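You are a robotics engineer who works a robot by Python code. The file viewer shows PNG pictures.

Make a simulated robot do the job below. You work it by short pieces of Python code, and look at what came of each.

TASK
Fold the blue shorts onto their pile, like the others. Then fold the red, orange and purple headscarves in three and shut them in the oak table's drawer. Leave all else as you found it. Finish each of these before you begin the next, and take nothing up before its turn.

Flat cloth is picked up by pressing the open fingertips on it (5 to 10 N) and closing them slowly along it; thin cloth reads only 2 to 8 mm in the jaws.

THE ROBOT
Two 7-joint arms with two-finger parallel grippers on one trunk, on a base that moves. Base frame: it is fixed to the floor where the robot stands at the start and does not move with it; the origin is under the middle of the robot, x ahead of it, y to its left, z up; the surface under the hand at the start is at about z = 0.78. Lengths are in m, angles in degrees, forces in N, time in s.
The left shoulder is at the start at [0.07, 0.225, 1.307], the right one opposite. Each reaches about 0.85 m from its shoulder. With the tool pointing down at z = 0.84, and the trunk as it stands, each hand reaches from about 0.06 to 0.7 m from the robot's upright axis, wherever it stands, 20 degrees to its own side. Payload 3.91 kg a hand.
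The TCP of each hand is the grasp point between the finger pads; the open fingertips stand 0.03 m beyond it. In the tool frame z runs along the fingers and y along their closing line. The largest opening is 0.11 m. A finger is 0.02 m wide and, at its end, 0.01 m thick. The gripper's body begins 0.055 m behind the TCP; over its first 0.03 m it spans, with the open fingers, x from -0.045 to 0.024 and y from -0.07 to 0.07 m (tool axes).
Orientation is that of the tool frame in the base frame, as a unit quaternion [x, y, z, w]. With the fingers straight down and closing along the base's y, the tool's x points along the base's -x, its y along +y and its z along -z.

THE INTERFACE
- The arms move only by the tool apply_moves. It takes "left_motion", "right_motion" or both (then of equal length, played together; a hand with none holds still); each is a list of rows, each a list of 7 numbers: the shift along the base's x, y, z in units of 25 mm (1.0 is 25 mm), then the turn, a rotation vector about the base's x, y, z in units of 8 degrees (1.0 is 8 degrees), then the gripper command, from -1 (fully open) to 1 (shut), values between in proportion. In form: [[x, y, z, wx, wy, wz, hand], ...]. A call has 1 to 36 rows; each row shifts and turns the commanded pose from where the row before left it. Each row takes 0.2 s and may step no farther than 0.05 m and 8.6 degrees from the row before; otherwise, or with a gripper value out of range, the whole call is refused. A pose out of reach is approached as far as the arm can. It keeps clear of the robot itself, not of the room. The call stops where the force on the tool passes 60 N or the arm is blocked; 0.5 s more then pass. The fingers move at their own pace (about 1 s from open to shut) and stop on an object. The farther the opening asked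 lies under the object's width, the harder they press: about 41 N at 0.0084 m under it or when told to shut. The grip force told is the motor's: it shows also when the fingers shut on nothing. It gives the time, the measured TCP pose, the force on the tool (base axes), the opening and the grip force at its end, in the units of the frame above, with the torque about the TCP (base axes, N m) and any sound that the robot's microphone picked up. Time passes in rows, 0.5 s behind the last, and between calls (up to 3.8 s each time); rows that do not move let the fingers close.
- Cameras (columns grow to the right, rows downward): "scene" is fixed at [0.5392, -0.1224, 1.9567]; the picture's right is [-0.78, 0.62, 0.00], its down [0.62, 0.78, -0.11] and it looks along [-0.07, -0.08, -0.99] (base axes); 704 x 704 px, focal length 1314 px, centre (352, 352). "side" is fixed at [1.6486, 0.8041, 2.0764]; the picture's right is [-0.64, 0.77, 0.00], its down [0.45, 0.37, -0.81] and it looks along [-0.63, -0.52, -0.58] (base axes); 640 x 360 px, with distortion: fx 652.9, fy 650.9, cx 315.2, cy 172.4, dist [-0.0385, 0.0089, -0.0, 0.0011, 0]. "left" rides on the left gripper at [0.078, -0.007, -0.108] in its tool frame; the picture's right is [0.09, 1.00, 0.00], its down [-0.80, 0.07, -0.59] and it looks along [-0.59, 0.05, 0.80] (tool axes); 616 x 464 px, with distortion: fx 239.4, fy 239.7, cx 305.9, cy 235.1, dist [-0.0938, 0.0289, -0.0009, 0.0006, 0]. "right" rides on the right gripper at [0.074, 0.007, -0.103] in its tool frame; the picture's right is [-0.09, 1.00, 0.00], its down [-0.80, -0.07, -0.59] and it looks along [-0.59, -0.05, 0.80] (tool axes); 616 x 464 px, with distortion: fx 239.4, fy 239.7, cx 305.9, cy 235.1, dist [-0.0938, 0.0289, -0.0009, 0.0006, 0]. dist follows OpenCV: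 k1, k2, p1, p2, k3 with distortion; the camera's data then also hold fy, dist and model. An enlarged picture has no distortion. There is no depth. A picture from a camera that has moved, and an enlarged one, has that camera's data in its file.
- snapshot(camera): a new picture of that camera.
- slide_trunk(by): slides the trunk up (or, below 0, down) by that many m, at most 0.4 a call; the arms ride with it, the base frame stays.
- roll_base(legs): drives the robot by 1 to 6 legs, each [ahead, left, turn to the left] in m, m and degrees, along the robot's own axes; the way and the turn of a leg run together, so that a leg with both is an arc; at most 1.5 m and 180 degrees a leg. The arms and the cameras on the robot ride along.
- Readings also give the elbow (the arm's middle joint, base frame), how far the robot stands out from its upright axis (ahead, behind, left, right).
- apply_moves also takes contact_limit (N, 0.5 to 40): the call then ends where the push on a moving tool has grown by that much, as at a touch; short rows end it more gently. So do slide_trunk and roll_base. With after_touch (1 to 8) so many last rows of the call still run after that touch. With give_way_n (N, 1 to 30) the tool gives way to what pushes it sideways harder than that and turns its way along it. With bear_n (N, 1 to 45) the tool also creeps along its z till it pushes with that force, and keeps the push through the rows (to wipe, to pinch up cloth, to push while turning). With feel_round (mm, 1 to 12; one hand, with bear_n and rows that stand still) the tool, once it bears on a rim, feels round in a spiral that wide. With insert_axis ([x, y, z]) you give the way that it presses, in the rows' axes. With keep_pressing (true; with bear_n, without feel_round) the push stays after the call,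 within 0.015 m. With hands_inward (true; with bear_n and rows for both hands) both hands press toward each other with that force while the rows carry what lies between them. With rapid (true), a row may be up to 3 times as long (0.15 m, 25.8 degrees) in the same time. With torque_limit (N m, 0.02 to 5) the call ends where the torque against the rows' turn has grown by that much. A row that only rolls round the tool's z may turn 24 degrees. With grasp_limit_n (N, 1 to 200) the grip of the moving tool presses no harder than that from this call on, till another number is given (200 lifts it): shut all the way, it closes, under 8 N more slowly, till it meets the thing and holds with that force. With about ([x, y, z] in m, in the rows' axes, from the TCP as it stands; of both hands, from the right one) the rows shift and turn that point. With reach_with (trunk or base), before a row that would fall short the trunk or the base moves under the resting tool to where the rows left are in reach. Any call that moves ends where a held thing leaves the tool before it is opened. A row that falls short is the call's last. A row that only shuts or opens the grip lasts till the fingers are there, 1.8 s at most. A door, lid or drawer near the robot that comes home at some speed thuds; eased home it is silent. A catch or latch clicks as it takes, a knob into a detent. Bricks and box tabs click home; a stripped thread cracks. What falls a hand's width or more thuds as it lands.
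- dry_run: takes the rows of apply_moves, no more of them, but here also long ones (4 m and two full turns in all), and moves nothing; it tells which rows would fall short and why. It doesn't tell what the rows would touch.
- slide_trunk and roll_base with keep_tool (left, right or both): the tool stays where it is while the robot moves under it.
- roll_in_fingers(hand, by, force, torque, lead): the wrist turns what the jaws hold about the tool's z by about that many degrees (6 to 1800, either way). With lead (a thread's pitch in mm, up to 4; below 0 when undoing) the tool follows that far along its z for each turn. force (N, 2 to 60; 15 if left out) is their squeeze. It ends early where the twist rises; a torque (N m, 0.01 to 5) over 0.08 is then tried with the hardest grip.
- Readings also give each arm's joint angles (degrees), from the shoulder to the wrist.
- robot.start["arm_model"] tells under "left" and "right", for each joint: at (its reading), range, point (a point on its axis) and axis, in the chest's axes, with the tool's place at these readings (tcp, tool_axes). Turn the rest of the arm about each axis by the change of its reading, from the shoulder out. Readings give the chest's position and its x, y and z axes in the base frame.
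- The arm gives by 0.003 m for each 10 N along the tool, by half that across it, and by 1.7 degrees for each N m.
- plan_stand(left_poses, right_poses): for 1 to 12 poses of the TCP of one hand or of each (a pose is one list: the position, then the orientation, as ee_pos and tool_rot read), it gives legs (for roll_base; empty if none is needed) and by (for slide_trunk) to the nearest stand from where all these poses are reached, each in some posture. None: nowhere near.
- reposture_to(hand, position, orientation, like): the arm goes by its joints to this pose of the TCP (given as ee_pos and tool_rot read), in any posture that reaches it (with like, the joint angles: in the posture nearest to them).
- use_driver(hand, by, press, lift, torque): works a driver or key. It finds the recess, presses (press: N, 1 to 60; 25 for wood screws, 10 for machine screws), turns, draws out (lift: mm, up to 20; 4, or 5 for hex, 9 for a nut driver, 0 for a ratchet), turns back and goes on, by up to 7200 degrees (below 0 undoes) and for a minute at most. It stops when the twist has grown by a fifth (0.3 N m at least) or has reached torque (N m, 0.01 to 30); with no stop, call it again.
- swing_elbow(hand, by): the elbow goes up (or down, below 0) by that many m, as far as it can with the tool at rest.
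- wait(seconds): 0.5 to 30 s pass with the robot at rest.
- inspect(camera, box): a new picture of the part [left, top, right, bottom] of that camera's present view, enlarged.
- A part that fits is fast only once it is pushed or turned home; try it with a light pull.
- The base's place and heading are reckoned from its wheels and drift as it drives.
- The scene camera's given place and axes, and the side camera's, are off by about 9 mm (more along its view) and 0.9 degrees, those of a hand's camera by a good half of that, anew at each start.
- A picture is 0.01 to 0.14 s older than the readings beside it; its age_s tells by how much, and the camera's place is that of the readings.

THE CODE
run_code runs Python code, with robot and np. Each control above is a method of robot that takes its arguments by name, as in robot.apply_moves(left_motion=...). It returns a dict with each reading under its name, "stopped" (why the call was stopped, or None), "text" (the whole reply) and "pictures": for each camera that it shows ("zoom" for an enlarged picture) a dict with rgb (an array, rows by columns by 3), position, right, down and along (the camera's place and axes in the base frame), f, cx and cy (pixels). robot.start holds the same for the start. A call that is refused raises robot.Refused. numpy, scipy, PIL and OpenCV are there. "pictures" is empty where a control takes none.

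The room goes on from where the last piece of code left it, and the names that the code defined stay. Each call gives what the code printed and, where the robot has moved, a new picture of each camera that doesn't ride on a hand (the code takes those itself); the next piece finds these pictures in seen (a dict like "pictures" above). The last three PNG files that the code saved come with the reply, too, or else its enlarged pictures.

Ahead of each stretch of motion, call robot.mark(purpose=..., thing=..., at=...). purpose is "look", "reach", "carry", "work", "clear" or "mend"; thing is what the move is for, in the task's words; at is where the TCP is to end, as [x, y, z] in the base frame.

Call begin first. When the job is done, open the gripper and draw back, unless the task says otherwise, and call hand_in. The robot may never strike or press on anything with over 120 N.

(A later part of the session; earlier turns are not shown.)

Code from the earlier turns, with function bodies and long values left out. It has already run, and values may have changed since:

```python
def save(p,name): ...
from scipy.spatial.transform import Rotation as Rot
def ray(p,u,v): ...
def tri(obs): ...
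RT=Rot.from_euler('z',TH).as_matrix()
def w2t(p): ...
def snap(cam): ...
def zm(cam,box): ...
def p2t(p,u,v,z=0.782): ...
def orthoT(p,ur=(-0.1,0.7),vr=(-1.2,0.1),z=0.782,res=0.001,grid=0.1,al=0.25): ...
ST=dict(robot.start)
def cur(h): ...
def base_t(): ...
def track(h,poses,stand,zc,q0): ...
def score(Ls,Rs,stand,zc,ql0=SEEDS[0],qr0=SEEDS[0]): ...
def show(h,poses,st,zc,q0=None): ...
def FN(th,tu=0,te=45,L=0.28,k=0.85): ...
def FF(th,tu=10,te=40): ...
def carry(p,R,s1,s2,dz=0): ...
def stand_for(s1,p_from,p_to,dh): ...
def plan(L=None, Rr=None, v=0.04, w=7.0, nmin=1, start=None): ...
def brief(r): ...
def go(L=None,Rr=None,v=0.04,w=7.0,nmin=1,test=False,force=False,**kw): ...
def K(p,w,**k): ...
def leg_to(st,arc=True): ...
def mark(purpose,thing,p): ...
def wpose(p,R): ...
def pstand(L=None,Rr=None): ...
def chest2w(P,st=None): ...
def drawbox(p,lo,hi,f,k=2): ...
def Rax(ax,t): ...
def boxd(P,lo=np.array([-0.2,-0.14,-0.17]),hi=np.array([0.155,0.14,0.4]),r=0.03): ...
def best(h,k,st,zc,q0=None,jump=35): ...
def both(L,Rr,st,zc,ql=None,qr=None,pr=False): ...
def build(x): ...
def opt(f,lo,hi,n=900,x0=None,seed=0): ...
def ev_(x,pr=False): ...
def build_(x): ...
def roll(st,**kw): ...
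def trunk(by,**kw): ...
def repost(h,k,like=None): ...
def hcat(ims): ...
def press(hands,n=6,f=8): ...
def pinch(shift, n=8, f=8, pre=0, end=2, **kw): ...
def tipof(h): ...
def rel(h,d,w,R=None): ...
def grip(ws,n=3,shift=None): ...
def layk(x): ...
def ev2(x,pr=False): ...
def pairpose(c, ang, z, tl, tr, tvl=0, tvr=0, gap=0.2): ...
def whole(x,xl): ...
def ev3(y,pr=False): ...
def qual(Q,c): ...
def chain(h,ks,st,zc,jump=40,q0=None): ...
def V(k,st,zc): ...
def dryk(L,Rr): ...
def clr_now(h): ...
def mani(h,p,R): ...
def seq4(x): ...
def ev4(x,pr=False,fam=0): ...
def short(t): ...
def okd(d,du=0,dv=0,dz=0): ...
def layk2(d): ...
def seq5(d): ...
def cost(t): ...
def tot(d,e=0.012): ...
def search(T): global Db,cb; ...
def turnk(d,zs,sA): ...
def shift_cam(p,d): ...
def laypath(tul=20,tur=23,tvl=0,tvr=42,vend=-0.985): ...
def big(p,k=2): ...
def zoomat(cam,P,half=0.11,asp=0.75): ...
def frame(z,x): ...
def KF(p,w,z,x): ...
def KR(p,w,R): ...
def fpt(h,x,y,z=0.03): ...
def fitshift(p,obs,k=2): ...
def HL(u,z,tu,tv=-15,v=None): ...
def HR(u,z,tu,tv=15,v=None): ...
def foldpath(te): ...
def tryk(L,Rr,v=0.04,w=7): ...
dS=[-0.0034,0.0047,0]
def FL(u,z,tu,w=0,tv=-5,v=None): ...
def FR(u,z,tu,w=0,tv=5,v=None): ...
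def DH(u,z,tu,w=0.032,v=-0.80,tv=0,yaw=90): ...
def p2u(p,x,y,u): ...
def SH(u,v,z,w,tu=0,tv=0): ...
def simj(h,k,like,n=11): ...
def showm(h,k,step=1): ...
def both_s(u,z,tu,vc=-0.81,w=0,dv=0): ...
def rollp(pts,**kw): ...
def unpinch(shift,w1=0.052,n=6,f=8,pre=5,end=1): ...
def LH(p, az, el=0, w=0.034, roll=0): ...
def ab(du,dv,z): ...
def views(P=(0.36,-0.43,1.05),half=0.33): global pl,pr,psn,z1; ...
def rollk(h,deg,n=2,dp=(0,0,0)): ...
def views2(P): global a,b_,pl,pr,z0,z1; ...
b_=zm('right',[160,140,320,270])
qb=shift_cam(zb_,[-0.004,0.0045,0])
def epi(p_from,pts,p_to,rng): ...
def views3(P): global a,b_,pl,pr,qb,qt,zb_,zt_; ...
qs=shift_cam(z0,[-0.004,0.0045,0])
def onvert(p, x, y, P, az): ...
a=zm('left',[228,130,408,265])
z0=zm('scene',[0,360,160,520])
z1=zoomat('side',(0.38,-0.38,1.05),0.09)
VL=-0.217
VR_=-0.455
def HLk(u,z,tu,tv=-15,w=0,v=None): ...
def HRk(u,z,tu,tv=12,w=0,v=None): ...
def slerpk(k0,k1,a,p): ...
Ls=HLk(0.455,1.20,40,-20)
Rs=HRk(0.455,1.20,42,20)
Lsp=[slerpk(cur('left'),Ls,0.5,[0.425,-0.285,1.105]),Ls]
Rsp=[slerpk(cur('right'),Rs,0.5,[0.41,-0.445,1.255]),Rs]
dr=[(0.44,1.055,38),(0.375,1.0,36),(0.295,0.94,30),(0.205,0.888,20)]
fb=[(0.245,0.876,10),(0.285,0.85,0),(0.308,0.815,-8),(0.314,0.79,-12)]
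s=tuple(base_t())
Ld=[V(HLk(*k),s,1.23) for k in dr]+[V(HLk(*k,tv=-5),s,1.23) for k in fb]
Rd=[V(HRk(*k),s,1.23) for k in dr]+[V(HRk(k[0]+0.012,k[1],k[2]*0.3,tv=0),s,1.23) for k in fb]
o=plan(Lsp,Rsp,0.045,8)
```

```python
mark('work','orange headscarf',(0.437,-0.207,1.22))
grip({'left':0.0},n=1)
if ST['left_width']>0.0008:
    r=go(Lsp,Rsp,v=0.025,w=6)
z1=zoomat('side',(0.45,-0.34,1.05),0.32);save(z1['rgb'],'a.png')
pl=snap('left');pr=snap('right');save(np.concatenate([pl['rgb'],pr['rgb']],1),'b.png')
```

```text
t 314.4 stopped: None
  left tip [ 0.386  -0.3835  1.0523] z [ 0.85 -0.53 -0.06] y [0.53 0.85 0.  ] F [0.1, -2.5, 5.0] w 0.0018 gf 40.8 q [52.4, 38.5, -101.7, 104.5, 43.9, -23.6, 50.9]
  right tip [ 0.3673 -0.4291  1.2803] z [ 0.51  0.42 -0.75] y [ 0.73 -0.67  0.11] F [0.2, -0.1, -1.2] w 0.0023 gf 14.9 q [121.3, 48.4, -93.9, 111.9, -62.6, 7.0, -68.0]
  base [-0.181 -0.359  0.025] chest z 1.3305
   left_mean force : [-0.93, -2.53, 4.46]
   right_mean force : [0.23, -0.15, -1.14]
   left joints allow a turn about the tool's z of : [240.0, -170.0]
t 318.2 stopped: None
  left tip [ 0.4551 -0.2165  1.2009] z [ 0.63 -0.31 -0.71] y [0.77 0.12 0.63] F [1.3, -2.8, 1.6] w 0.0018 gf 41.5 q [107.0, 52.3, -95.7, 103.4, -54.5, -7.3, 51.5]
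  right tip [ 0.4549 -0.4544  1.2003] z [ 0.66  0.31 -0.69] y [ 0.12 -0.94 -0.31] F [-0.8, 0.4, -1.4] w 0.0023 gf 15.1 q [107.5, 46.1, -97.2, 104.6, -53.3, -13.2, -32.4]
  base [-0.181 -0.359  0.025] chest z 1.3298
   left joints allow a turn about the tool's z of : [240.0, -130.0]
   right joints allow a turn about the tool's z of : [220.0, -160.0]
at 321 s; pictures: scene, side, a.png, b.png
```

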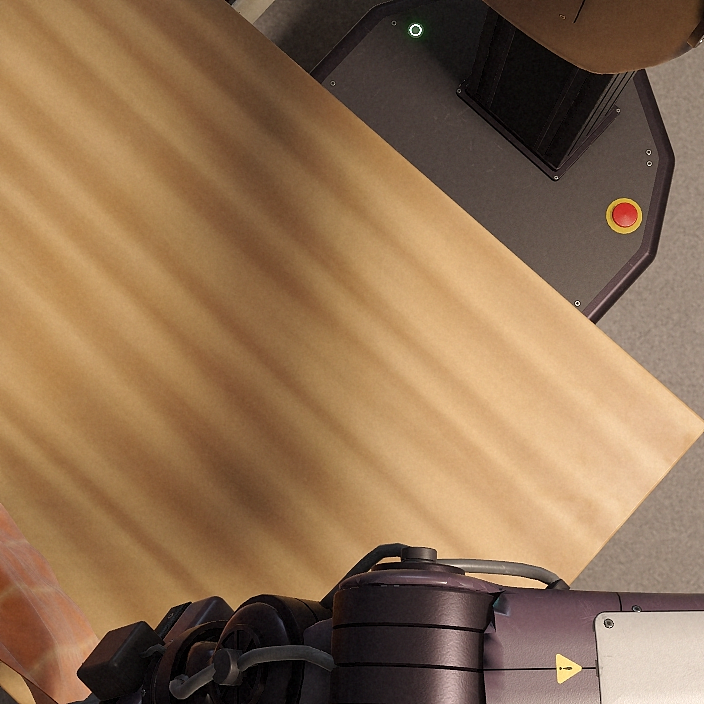

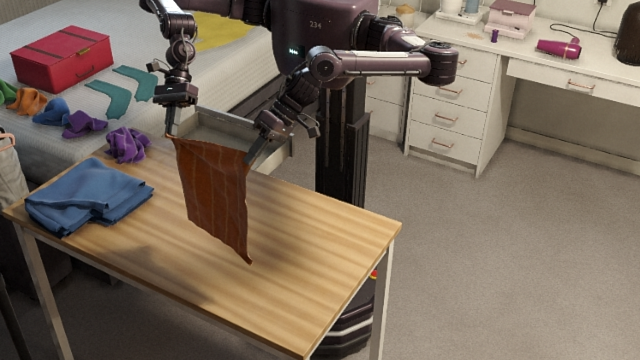

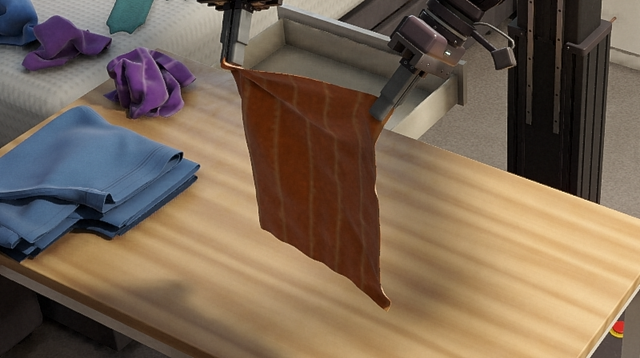

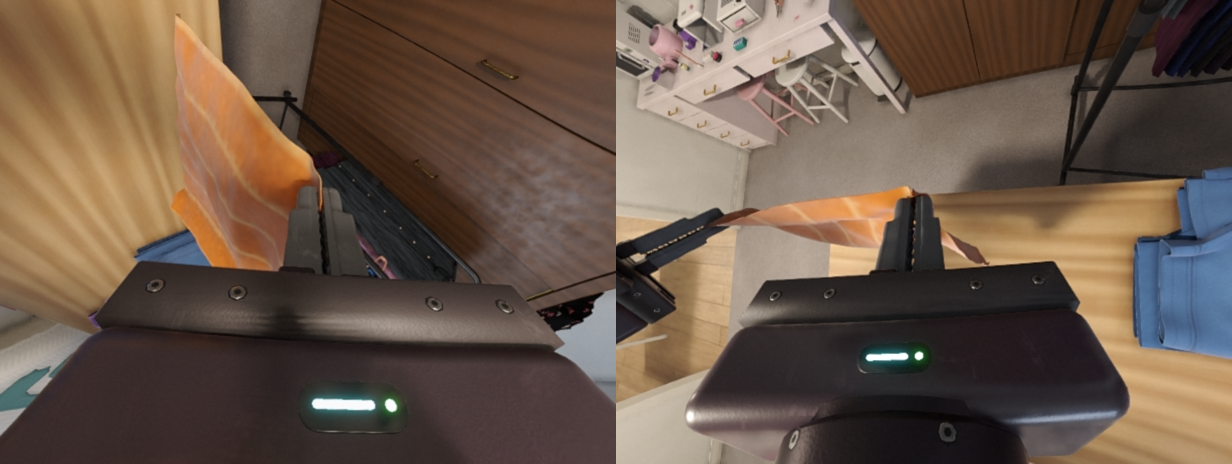

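```python
z1=zm('side',[140,125,270,275]);save(z1['rgb'],'a.png')
a=zm('left',[130,120,330,290]);save(a['rgb'],'b.png')
b_=zm('right',[200,150,400,290]);save(b_['rgb'],'c.png')
q=shift_cam(z1,[-0.004,0.0045,0]);print(z1['rgb'].shape)
```

```text
(358, 640, 3)
at 322 s; pictures: a.png, b.png, c.png
```

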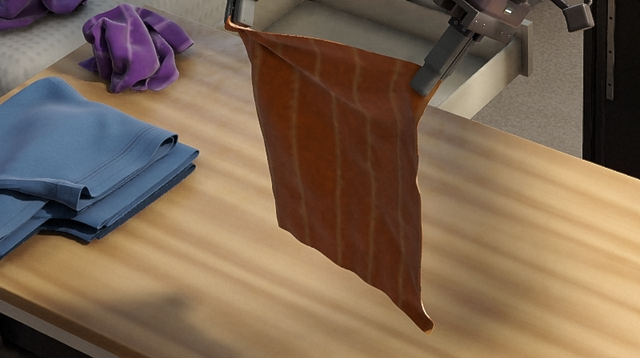

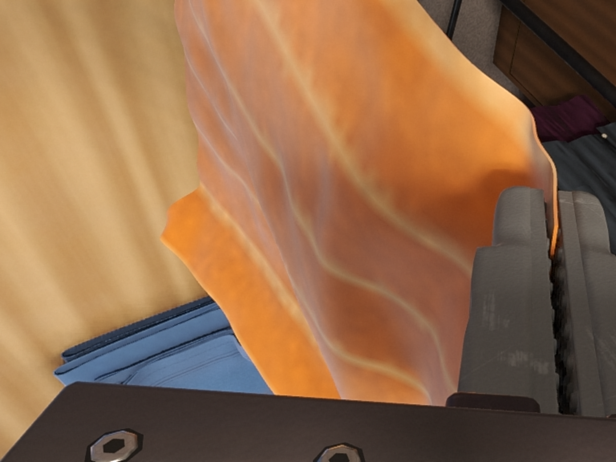

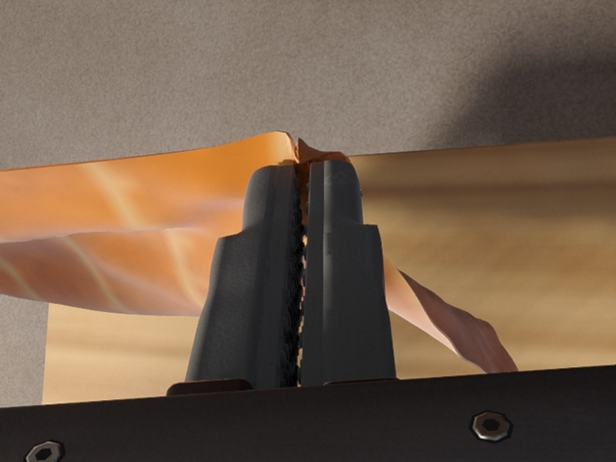

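```python
pl=snap('left');pr=snap('right')
b2=zm('right',[320,220,400,280]);save(b2['rgb'],'a.png')
for nm,o in (('R corner',[(a,163,235),(b_,512,365)]),('bend',[(a,203,185),(q,278,228)]),('L corner',[(pl,178,15),(q,433,326)])):
    X,e=tri(o);print(nm,w2t(X).round(4),e)
print(p2t(a,163,235,0.90).round(4),p2t(b_,512,365,0.90).round(4),p2t(b_,490,322,0.92).round(4))
```

```text
R corner [ 0.4091 -0.4678  0.9295] [array([ 8.9, -3.7]), array([ 0.8, 10.8])]
bend [ 0.4409 -0.4583  0.9095] [array([1.1, 3.2]), array([1.2, 1.6])]
L corner [ 0.4814 -0.2079  0.9053] [array([2.7, 5.4]), array([4.3, 1.7])]
[ 0.4058 -0.5001  0.9   ] [ 0.4146 -0.4635  0.9   ] [ 0.4396 -0.4526  0.92  ]
at 322 s; pictures: a.png
```

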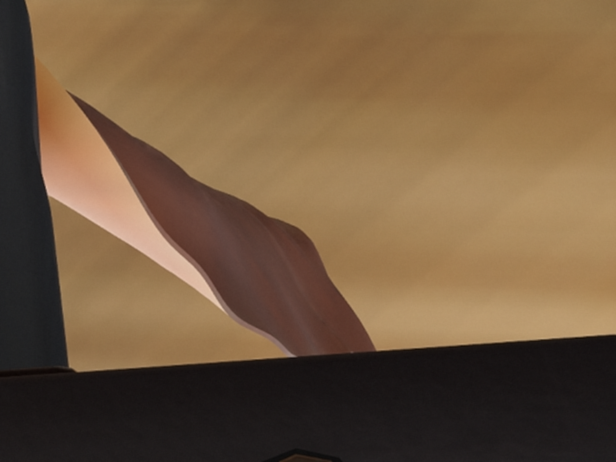

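```python
mark('work','orange headscarf',(0.435,-0.48,1.13))
VL=-0.243;VR_=-0.478
Rs=K([0.462,VR_,1.20],0,yaw=215,tu=56,tv=12);Ls=HLk(0.452,1.20,40,-20)
r=go([Ls],[Rs],v=0.02,w=6)
trunk(1.235-ST['chest position'][2])
z1=zoomat('side',(0.45,-0.37,0.95),0.32);save(z1['rgb'],'a.png')
pl=snap('left');pr=snap('right');save(np.concatenate([pl['rgb'],pr['rgb']],1),'b.png')
a=zm('left',[130,120,330,290]);save(a['rgb'],'c.png')
```

```text
t 323.9 stopped: None
  left tip [ 0.4528 -0.2435  1.1994] z [ 0.63 -0.32 -0.71] y [0.77 0.12 0.63] F [-0.7, -1.0, 3.5] w 0.0018 gf 41.3 q [106.3, 48.6, -95.0, 103.5, -55.2, -9.5, 54.6]
  right tip [ 0.4621 -0.4787  1.1997] z [ 0.82  0.18 -0.55] y [ 0.4  -0.86  0.32] F [0.6, 1.6, 0.0] w 0.0021 gf 14.2 q [112.3, 47.5, -107.7, 112.0, -45.6, -30.4, -68.1]
  base [-0.181 -0.359  0.025] chest z 1.33
   left joints allow a turn about the tool's z of : [240.0, -130.0]
   right joints allow a turn about the tool's z of : [360.0, -120.0]
t 325.9 stopped: None
  left tip [ 0.4521 -0.2431  1.1058] z [ 0.63 -0.31 -0.71] y [0.77 0.12 0.63] F [0.4, -2.9, 4.4] w 0.0018 gf 40.5 q [106.6, 48.7, -95.2, 103.5, -55.1, -9.4, 54.7]
  right tip [ 0.4618 -0.4787  1.1051] z [ 0.82  0.17 -0.54] y [ 0.4  -0.86  0.33] F [-0.3, -0.3, -0.8] w 0.0021 gf 15.4 q [112.4, 47.4, -107.9, 112.0, -45.5, -30.8, -68.3]
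  base [-0.181 -0.359  0.025] chest z 1.2347
at 326 s; pictures: scene, side, a.png, b.png, c.png
```

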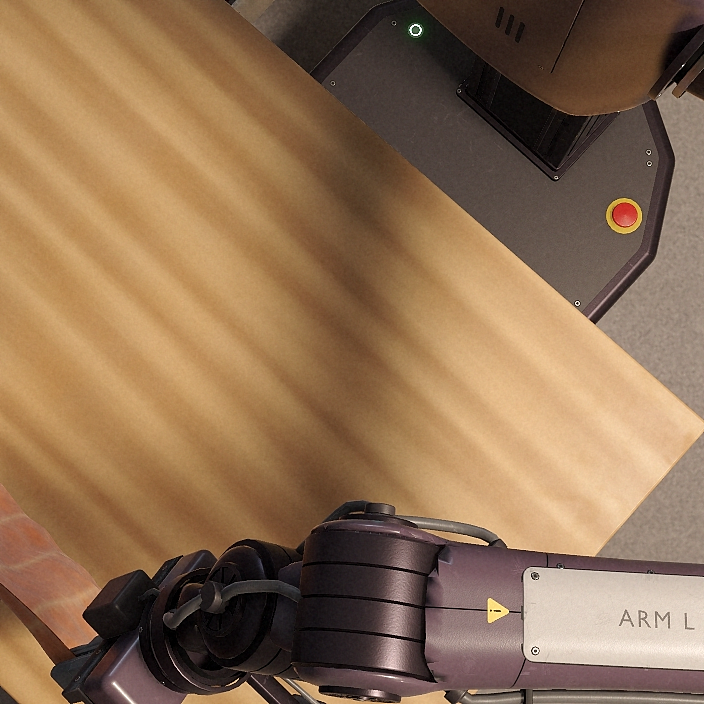

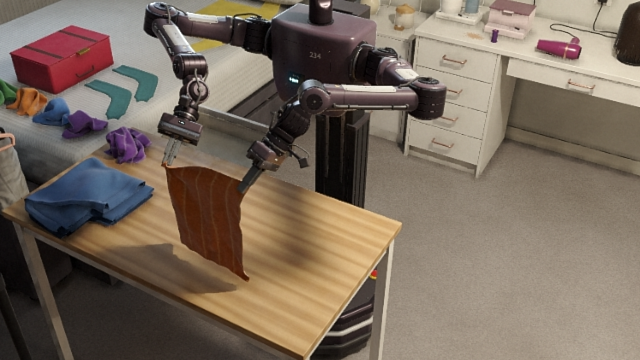

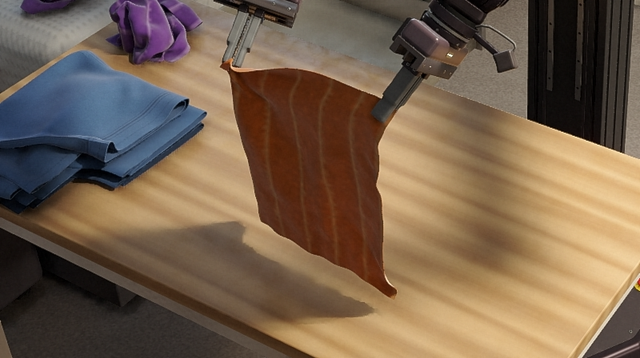

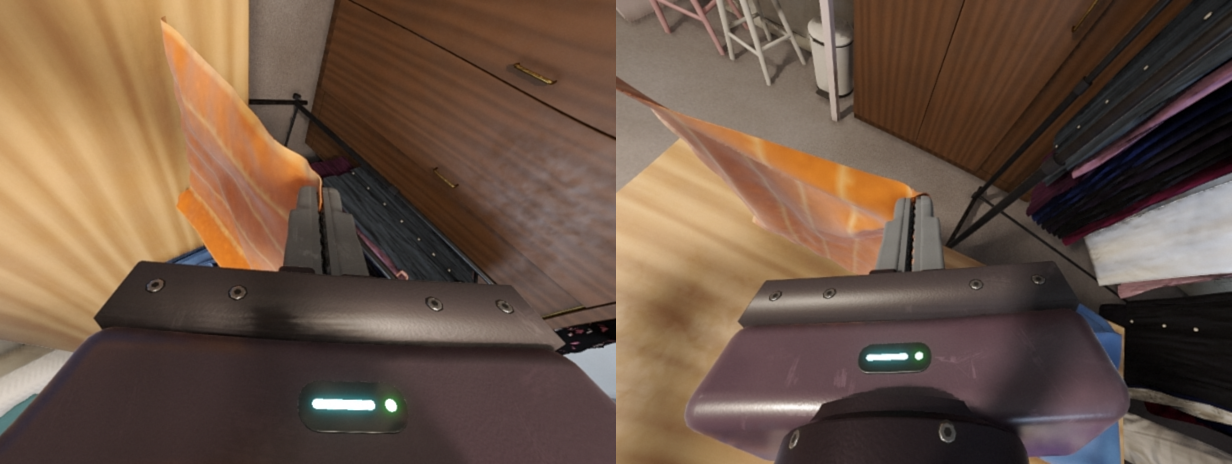

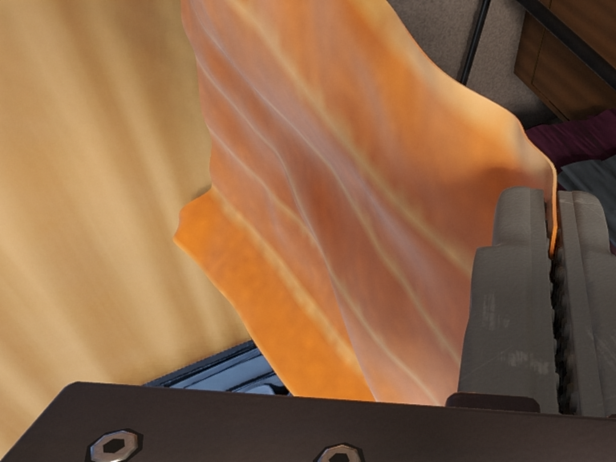

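```python
mark('work','orange headscarf',(0.195,-0.45,0.915))
L=[HLk(0.438,1.062,40,-18,v=-0.232),HLk(0.375,1.003,37,-15,v=-0.214),HLk(0.295,0.943,31,-12,v=-0.208),HLk(0.205,0.892,20,-10,v=-0.208)]
Rr=[K([0.444,-0.468,1.062],0,yaw=215,tu=56,tv=12),K([0.378,-0.450,1.003],0,yaw=215,tu=52,tv=10),K([0.297,-0.444,0.943],0,yaw=212,tu=42,tv=8),K([0.208,-0.444,0.892],0,yaw=205,tu=26,tv=6)]
r=go(L,Rr,v=0.025,w=6)
z1=zoomat('side',(0.35,-0.35,0.82),0.26);save(z1['rgb'],'a.png')
psn=shift_cam(snap('scene'),dS);save(orthoT(psn,(0.15,0.55),(-0.58,-0.12),0.782,0.0006,0.05),'b.png')
```

```text
t 330.8 stopped: None
  left tip [ 0.2052 -0.2085  0.8912] z [ 0.34 -0.18 -0.92] y [0.94 0.02 0.34] F [1.9, -1.4, 4.0] w 0.0018 gf 41.3 q [91.9, 61.3, -109.4, 135.8, -59.0, -27.4, 66.1]
  right tip [ 0.2084 -0.4442  0.8917] z [ 0.43  0.1  -0.9 ] y [ 0.4  -0.91  0.09] F [0.8, 1.0, -1.4] w 0.0021 gf 15.4 q [93.6, 35.9, -110.9, 132.8, -69.5, -36.8, -21.7]
  base [-0.181 -0.359  0.025] chest z 1.2348
   left joints allow a turn about the tool's z of : [240.0, -110.0]
   right joints allow a turn about the tool's z of : [200.0, -160.0]
at 331 s; pictures: scene, side, a.png, b.png
```

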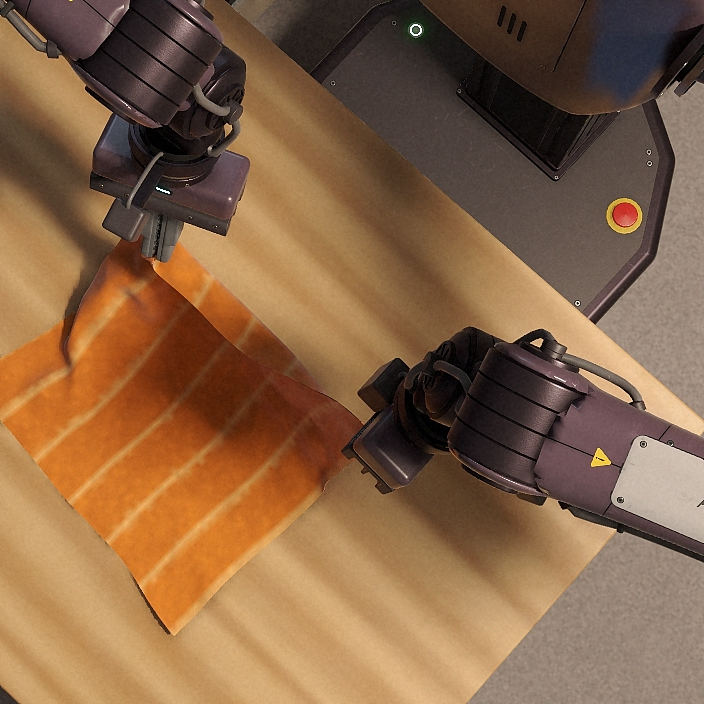

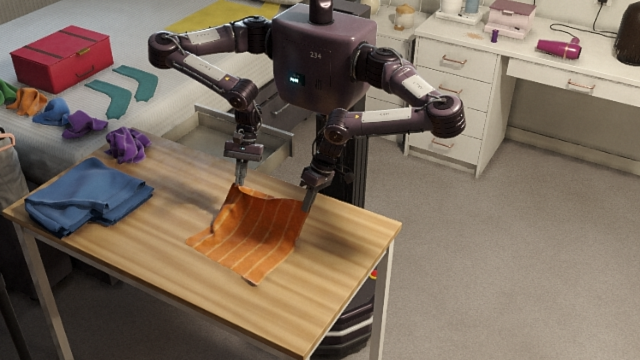

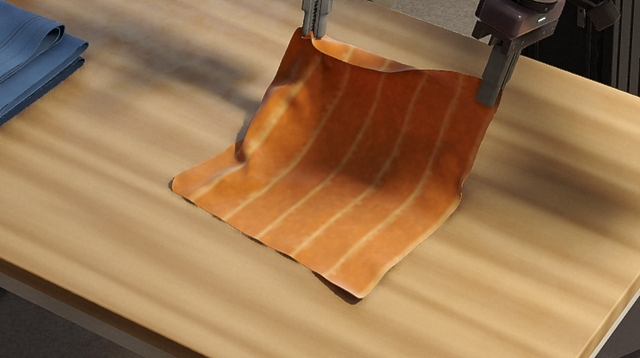

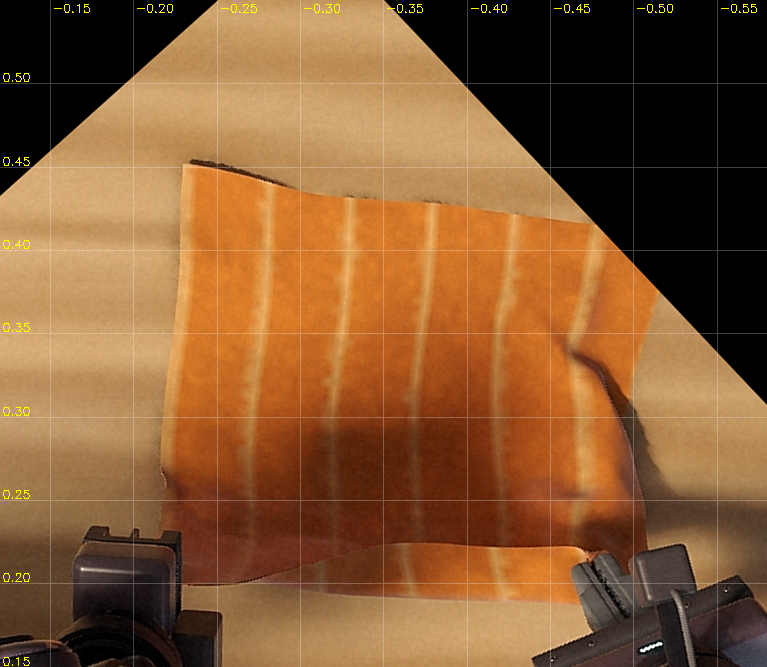

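```python
mark('work','orange headscarf',(0.292,-0.466,0.82))
def KL(u,v,z,tu,tv,yaw=-95,w=0): return K([u,v,z],w,yaw=yaw,tu=tu,tv=tv)
L=[KL(0.178,-0.213,0.862,16,-9),KL(0.232,-0.222,0.872,8,-7),KL(0.279,-0.229,0.848,-2,-5),KL(0.301,-0.2315,0.813,-10,-3),KL(0.308,-0.232,0.791,-14,-2)]
Rr=[KL(0.152,-0.448,0.858,16,4,yaw=192),KL(0.207,-0.457,0.873,8,2,yaw=182),KL(0.257,-0.463,0.852,2,0,yaw=176),KL(0.283,-0.466,0.817,-2,0,yaw=174),KL(0.291,-0.467,0.793,-4,0,yaw=173)]
r=go(L,Rr,v=0.018,w=5)
z1=zoomat('side',(0.3,-0.36,0.8),0.22);save(z1['rgb'],'a.png')
psn=shift_cam(snap('scene'),dS);save(orthoT(psn,(0.15,0.55),(-0.58,-0.12),0.785,0.0006,0.05),'b.png')
a=zm('left',[158,90,458,315]); b_=zm('right',[158,90,458,315])
save(np.concatenate([a['rgb'],b_['rgb']],1),'c.png')
```

```text
t 335.6 stopped: None
  left tip [ 0.3083 -0.2328  0.7903] z [-0.24 -0.03 -0.97] y [ 0.97 -0.09 -0.24] F [1.7, 0.0, 0.4] w 0.0018 gf 40.8 q [84.1, 19.1, -112.4, 68.2, -72.8, 15.0, 44.8]
  right tip [ 0.2914 -0.466   0.793 ] z [-0.07 -0.   -1.  ] y [-0.12 -0.99  0.01] F [-1.2, -0.1, -1.7] w 0.0021 gf 14.1 q [85.6, 23.5, -112.1, 85.1, -67.8, 1.1, -21.1]
  base [-0.181 -0.359  0.025] chest z 1.2355
   left joints allow a turn about the tool's z of : [230.0, -130.0]
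   right joints allow a turn about the tool's z of : [200.0, -170.0]
at 336 s; pictures: scene, side, a.png, b.png, c.png
```

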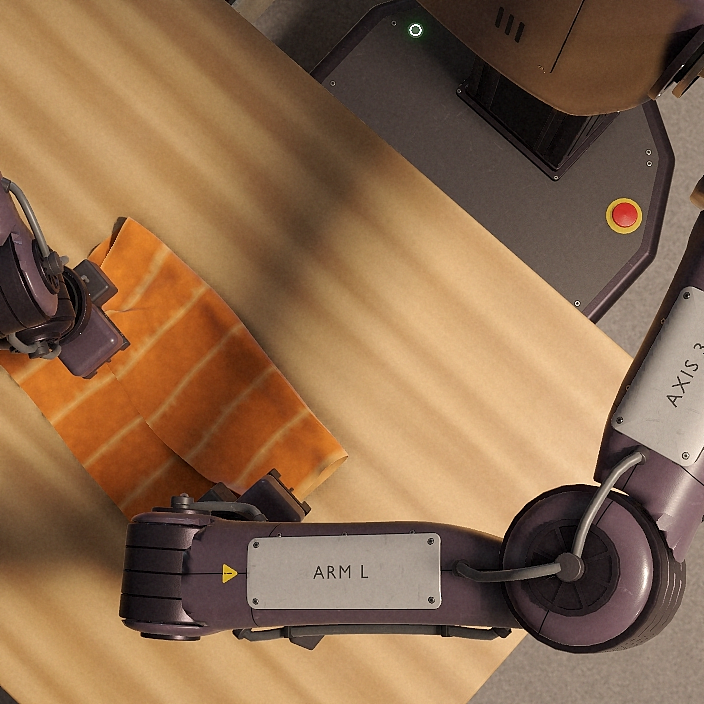

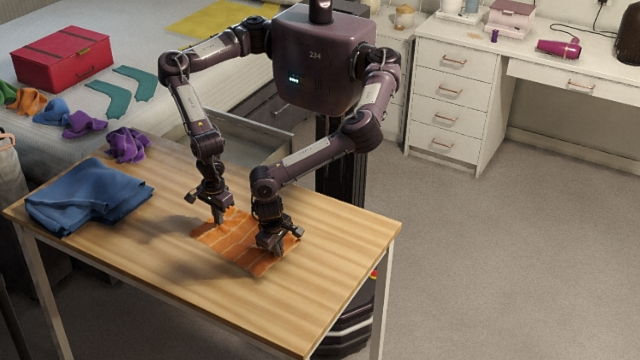

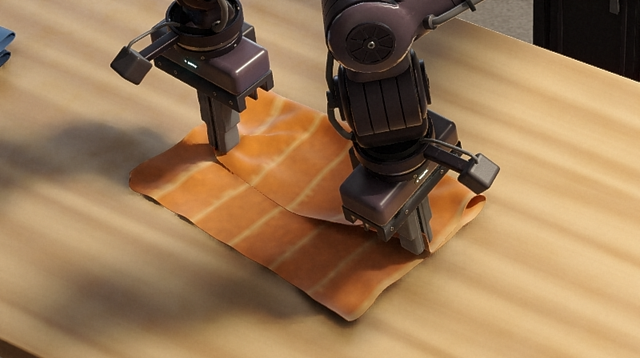

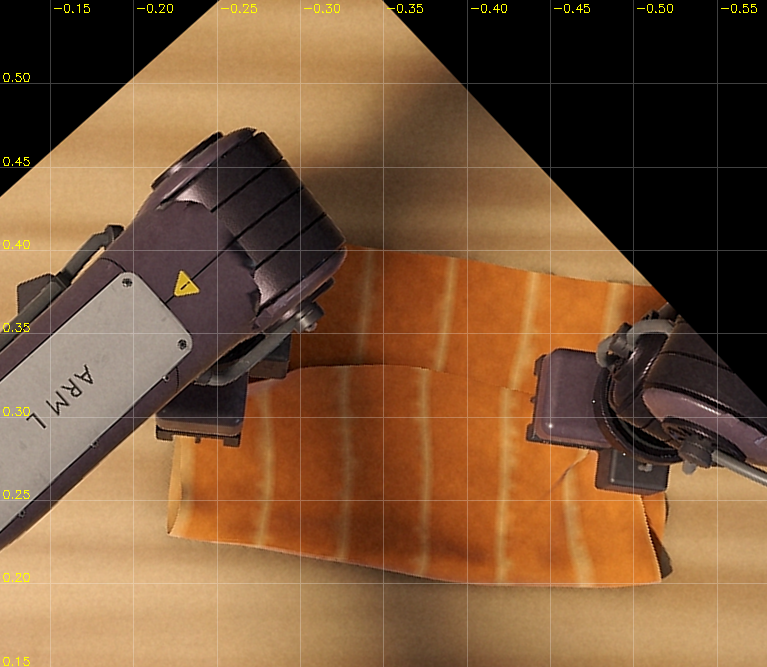

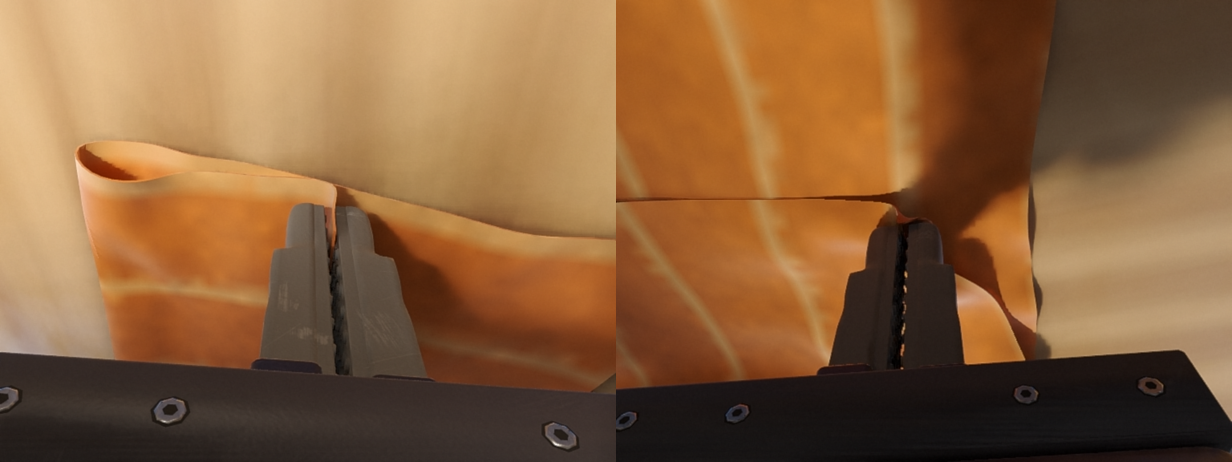

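```python
q=shift_cam(z1,[-0.004,0.0045,0]);pl=snap('left');pr=snap('right')
for nm,x,y,zz in (('L far',350,317,0.787),('e',300,290,0.783),('e',235,248,0.782),('e',165,205,0.783),('R far',130,185,0.787),('flap mid',295,213,0.787),('fold L',484,200,0.79)):
    print(nm,p2t(q,x,y,zz).round(4))
save(np.concatenate([pl['rgb'],pr['rgb']],1),'a.png')
save(np.concatenate([orthoT(pl,(0.15,0.5),(-0.58,-0.12),0.783,0.0008,0.05),orthoT(pr,(0.15,0.5),(-0.58,-0.12),0.783,0.0008,0.05)],1),'b.png')
```

```text
L far [ 0.421 -0.242  0.787]
e [ 0.4121 -0.3012  0.783 ]
e [ 0.3963 -0.3836  0.782 ]
e [ 0.3828 -0.4734  0.783 ]
R far [ 0.3804 -0.5158  0.787 ]
flap mid [ 0.3348 -0.3607  0.787 ]
fold L [ 0.2347 -0.2186  0.79  ]
at 336 s; pictures: a.png, b.png
```

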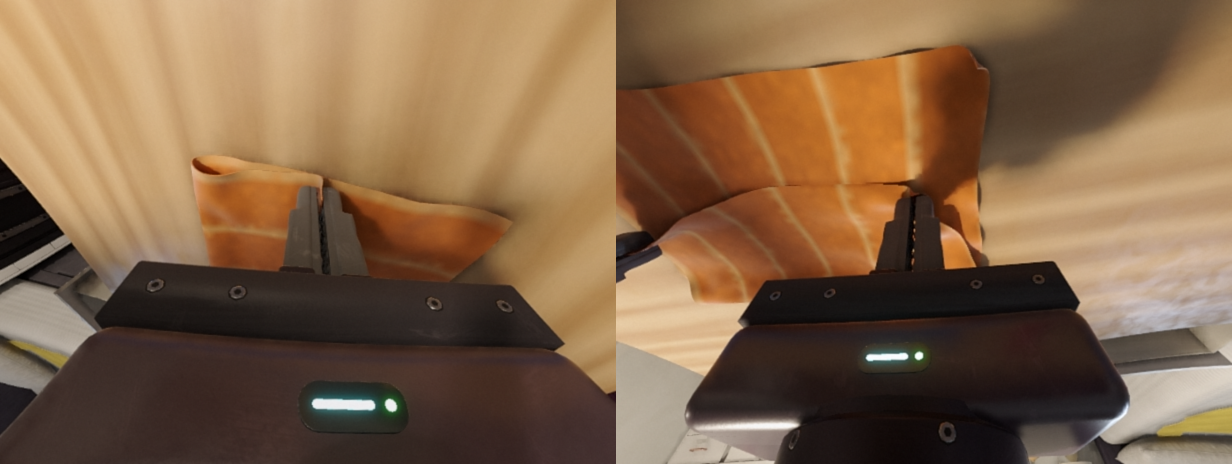

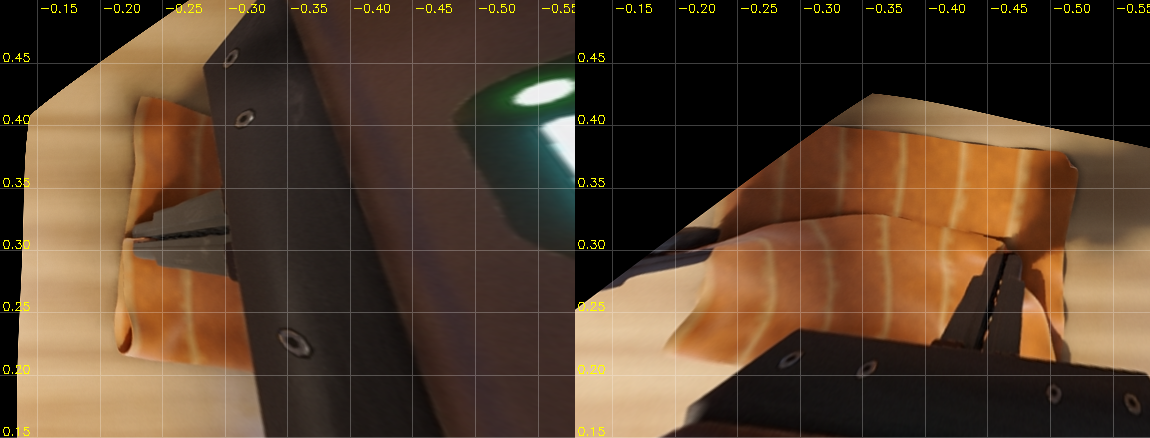

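```python
mark('mend','orange headscarf',(0.251,-0.463,0.823))
L=[KL(0.295,-0.232,0.818,-10,-2,yaw=-97),KL(0.260,-0.230,0.83,-6,-2,yaw=-98),KL(0.268,-0.2305,0.808,-12,-2,yaw=-98),KL(0.274,-0.231,0.791,-16,-2,yaw=-98)]
Rr=[KL(0.277,-0.466,0.82,-2,0,yaw=173),KL(0.235,-0.463,0.832,0,0,yaw=172),KL(0.243,-0.464,0.81,-1,0,yaw=172),KL(0.249,-0.4645,0.79,-2,0,yaw=172)]
r=go(L,Rr,v=0.014,w=5)
z1=zoomat('side',(0.28,-0.36,0.8),0.22);save(z1['rgb'],'a.png')
pl=snap('left');pr=snap('right')
psn=shift_cam(snap('scene'),dS)
save(np.concatenate([orthoT(psn,(0.12,0.47),(-0.58,-0.12),0.785,0.0008,0.05),orthoT(pr,(0.12,0.47),(-0.58,-0.12),0.783,0.0008,0.05)],1),'b.png')
save(np.concatenate([pl['rgb'],pr['rgb']],1),'c.png')
```

```text
t 338.8 stopped: None
  left tip [ 0.2745 -0.2307  0.7911] z [-0.27 -0.04 -0.96] y [ 0.95 -0.14 -0.26] F [2.3, -1.1, 1.2] w 0.0018 gf 41.1 q [84.5, 23.4, -112.4, 76.8, -72.2, 14.4, 45.5]
  right tip [ 0.2485 -0.465   0.7895] z [-0.03  0.   -1.  ] y [-0.14 -0.99  0.  ] F [-0.9, 2.3, -1.4] w 0.0021 gf 15.0 q [85.1, 28.0, -112.5, 97.1, -66.3, -5.8, -13.0]
  base [-0.181 -0.359  0.025] chest z 1.2347
   left joints allow a turn about the tool's z of : [230.0, -130.0]
   right joints allow a turn about the tool's z of : [190.0, -170.0]
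at 339 s; pictures: scene, side, a.png, b.png, c.png
```

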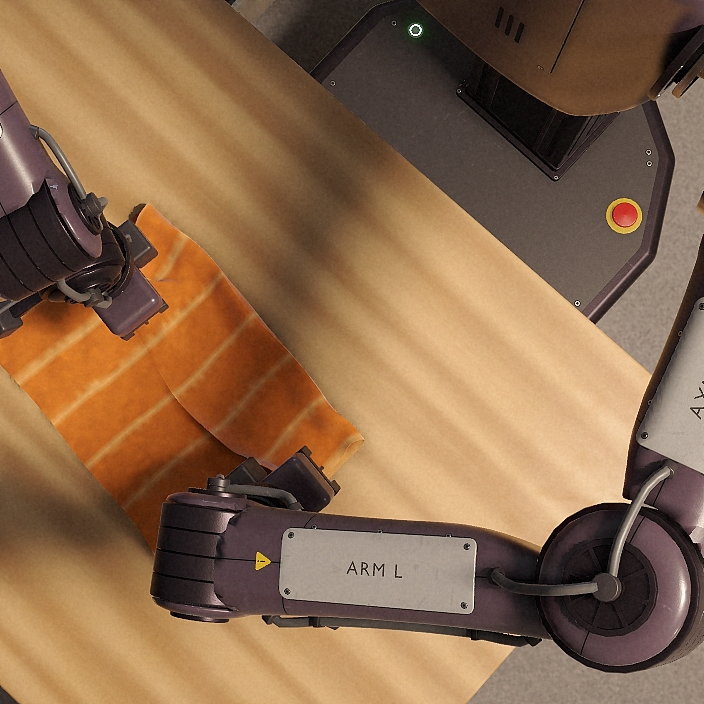

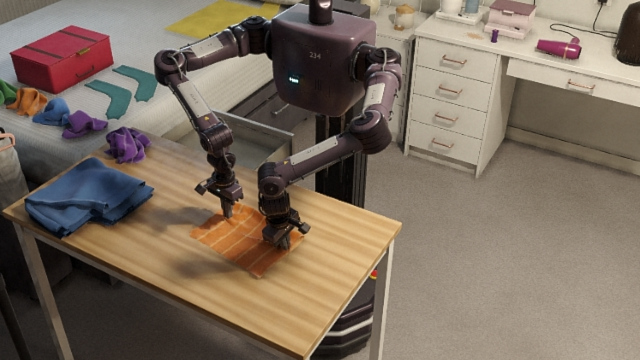

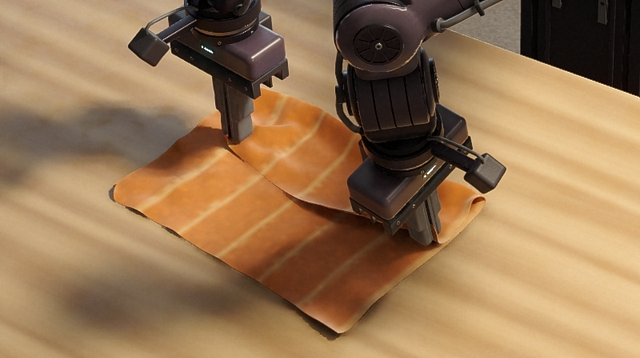

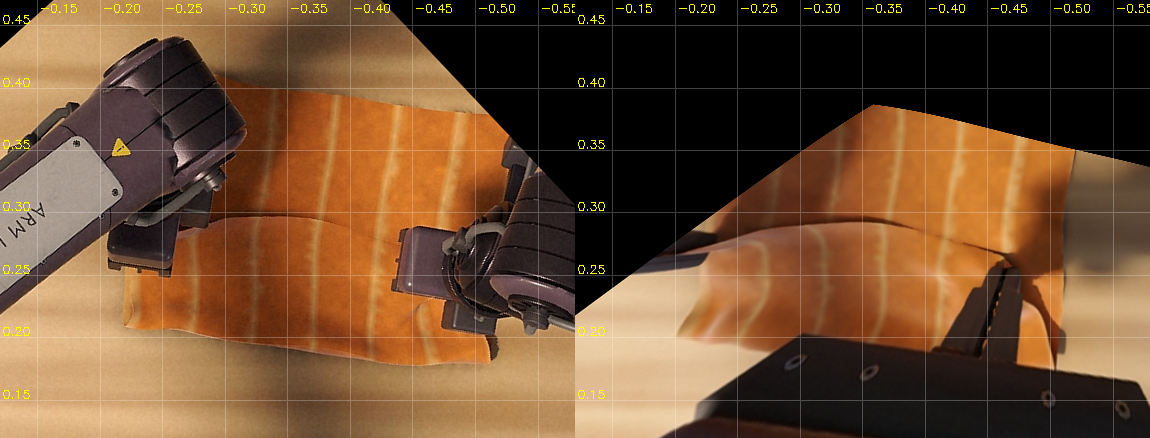

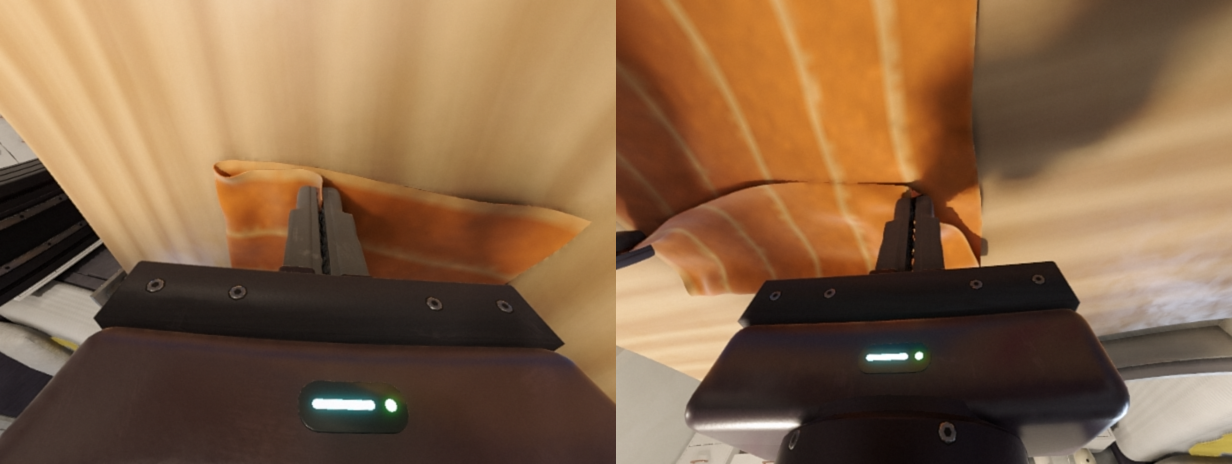

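```python
mark('clear','orange headscarf',(0.35,-0.505,0.87))
r=grip({'left':0.02,'right':0.044},n=4,shift={'left':[0.004,0,0.003],'right':[-0.003,-0.02,0.001]})
L=[KL(0.30,-0.234,0.802,-14,-2,yaw=-98,w=0.022),KL(0.335,-0.24,0.825,-6,-2,yaw=-98,w=0.03),KL(0.395,-0.25,0.835,2,-2,yaw=-98,w=0.046)]
Rr=[KL(0.25,-0.487,0.825,0,0,yaw=168,w=0.046),KL(0.295,-0.497,0.845,2,2,yaw=130,w=0.046),KL(0.352,-0.505,0.835,2,2,yaw=82,w=0.046)]
r=go(L,Rr,v=0.025,w=7.5)
z1=zoomat('side',(0.3,-0.37,0.8),0.21);save(z1['rgb'],'a.png')
pl=snap('left');pr=snap('right')
a=zm('left',[158,70,458,295]); b_=zm('right',[158,70,458,295])
save(np.concatenate([a['rgb'],b_['rgb']],1),'b.png')
psn=shift_cam(snap('scene'),dS)
save(orthoT(psn,(0.12,0.47),(-0.58,-0.12),0.785,0.0006,0.05),'c.png')
```

```text
t 340.0 stopped: None
  left tip [ 0.2785 -0.2307  0.7943] z [-0.27 -0.04 -0.96] y [ 0.95 -0.14 -0.26] F [0.9, -0.5, 1.0] w 0.0198 gf 0.1 q [84.8, 23.0, -112.4, 75.9, -72.6, 15.0, 44.9]
  right tip [ 0.2454 -0.4846  0.7907] z [-0.03  0.   -1.  ] y [-0.14 -0.99  0.  ] F [0.1, 1.5, -1.0] w 0.0445 gf 0.1 q [85.6, 31.5, -112.9, 99.2, -66.0, -6.1, -14.8]
  base [-0.181 -0.359  0.025] chest z 1.2347
   left joints allow a turn about the tool's z of : [230.0, -130.0]
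   right joints allow a turn about the tool's z of : [190.0, -170.0]
t 343.6 stopped: None
  left tip [ 0.3949 -0.2494  0.8345] z [ 0.03 -0.04 -1.  ] y [ 0.99 -0.14  0.03] F [0.3, -0.4, 1.7] w 0.0452 gf 0.0 q [89.0, 17.8, -111.2, 66.6, -67.0, 7.4, 42.5]
  right tip [ 0.3521 -0.5053  0.8344] z [ 0.03  0.04 -1.  ] y [-0.99  0.14 -0.03] F [1.5, 1.1, -3.6] w 0.0445 gf 0.0 q [82.4, 31.1, -98.9, 81.1, -73.3, -4.8, 58.0]
  base [-0.181 -0.359  0.025] chest z 1.2385
   left joints allow a turn about the tool's z of : [230.0, -140.0]
   right joints allow a turn about the tool's z of : [120.0, -250.0]
at 344 s; pictures: scene, side, a.png, b.png, c.png
```

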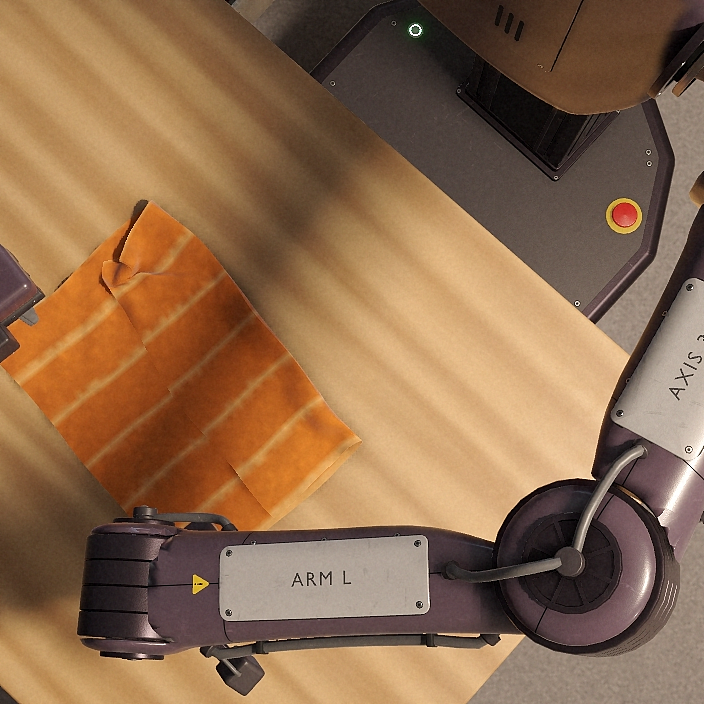

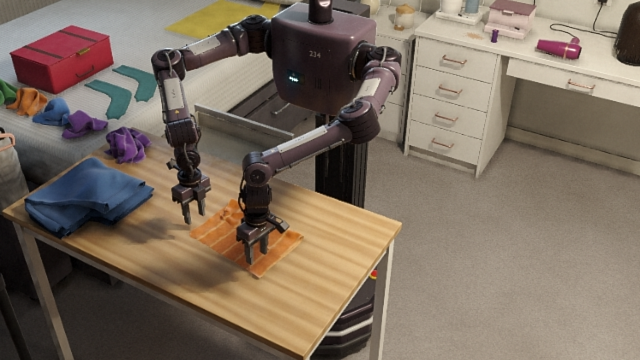

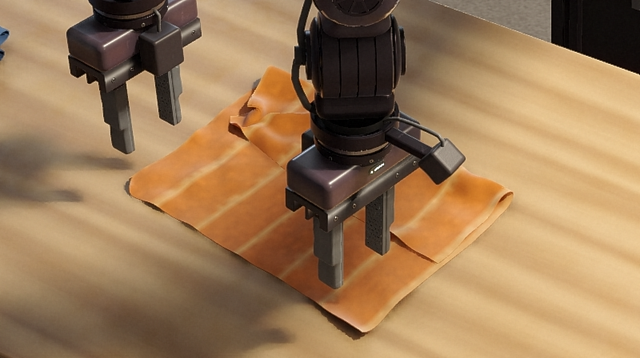

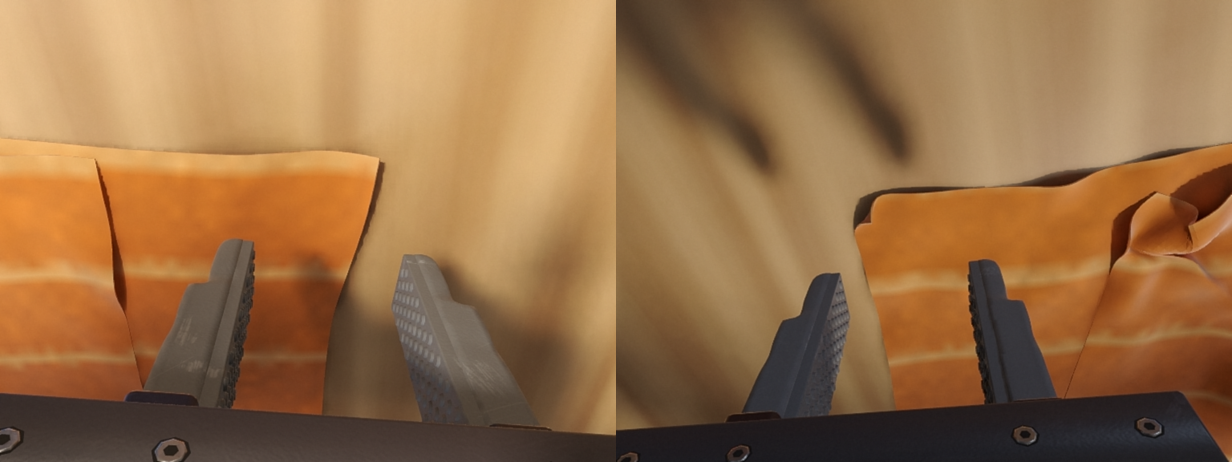

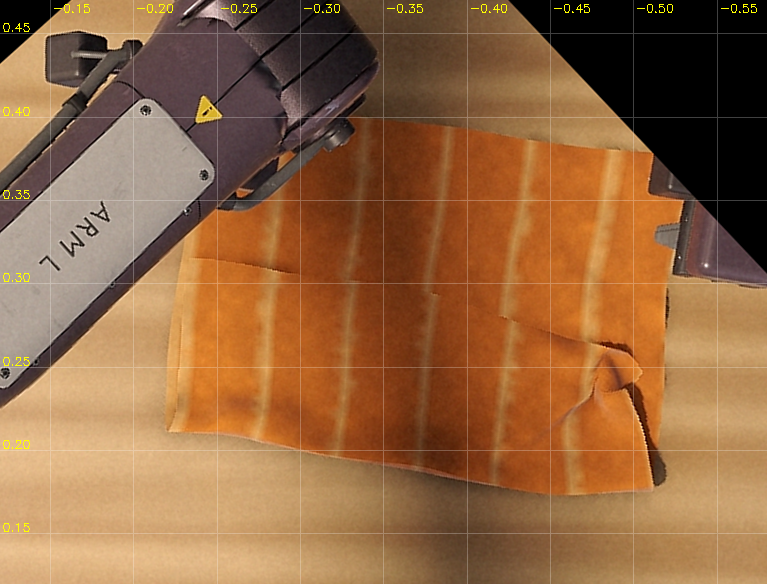

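```python
q=shift_cam(z1,[-0.004,0.0045,0])
X,e=tri([(a,380,157),(q,363,332)]);print('L corner',w2t(X).round(4),e)
print('L far edge',p2t(a,362,240,0.786).round(4),p2t(a,338,300,0.783).round(4),p2t(a,325,390,0.782).round(4),'side',p2t(a,240,155,0.782).round(4),'flap',p2t(a,96,158,0.785).round(4))
print('R far edge',p2t(b_,855-616,228,0.785).round(4),p2t(b_,870-616,285,0.783).round(4),p2t(b_,890-616,390,0.782).round(4),'side',p2t(b_,900-616,193,0.784).round(4),p2t(b_,1000-616,187,0.783).round(4))
b2=zm('right',[255,140,335,200]);save(b2['rgb'],'a.png')
z2=zoomat('side',(0.33,-0.5,0.79),0.08);save(z2['rgb'],'b.png')
```

```text
L corner [ 0.4208 -0.2336  0.7843] [array([ 3.5, 13.3]), array([5.6, 2.4])]
L far edge [ 0.413  -0.2616  0.786 ] [ 0.403 -0.293  0.783] [ 0.3956 -0.3523  0.782 ] side [ 0.3663 -0.2254  0.782 ] flap [ 0.3133 -0.2225  0.785 ]
R far edge [ 0.3778 -0.5125  0.785 ] [ 0.3807 -0.4813  0.783 ] [ 0.3912 -0.4082  0.782 ] side [ 0.3542 -0.5231  0.784 ] [ 0.3123 -0.5157  0.783 ]
at 344 s; pictures: a.png, b.png
```

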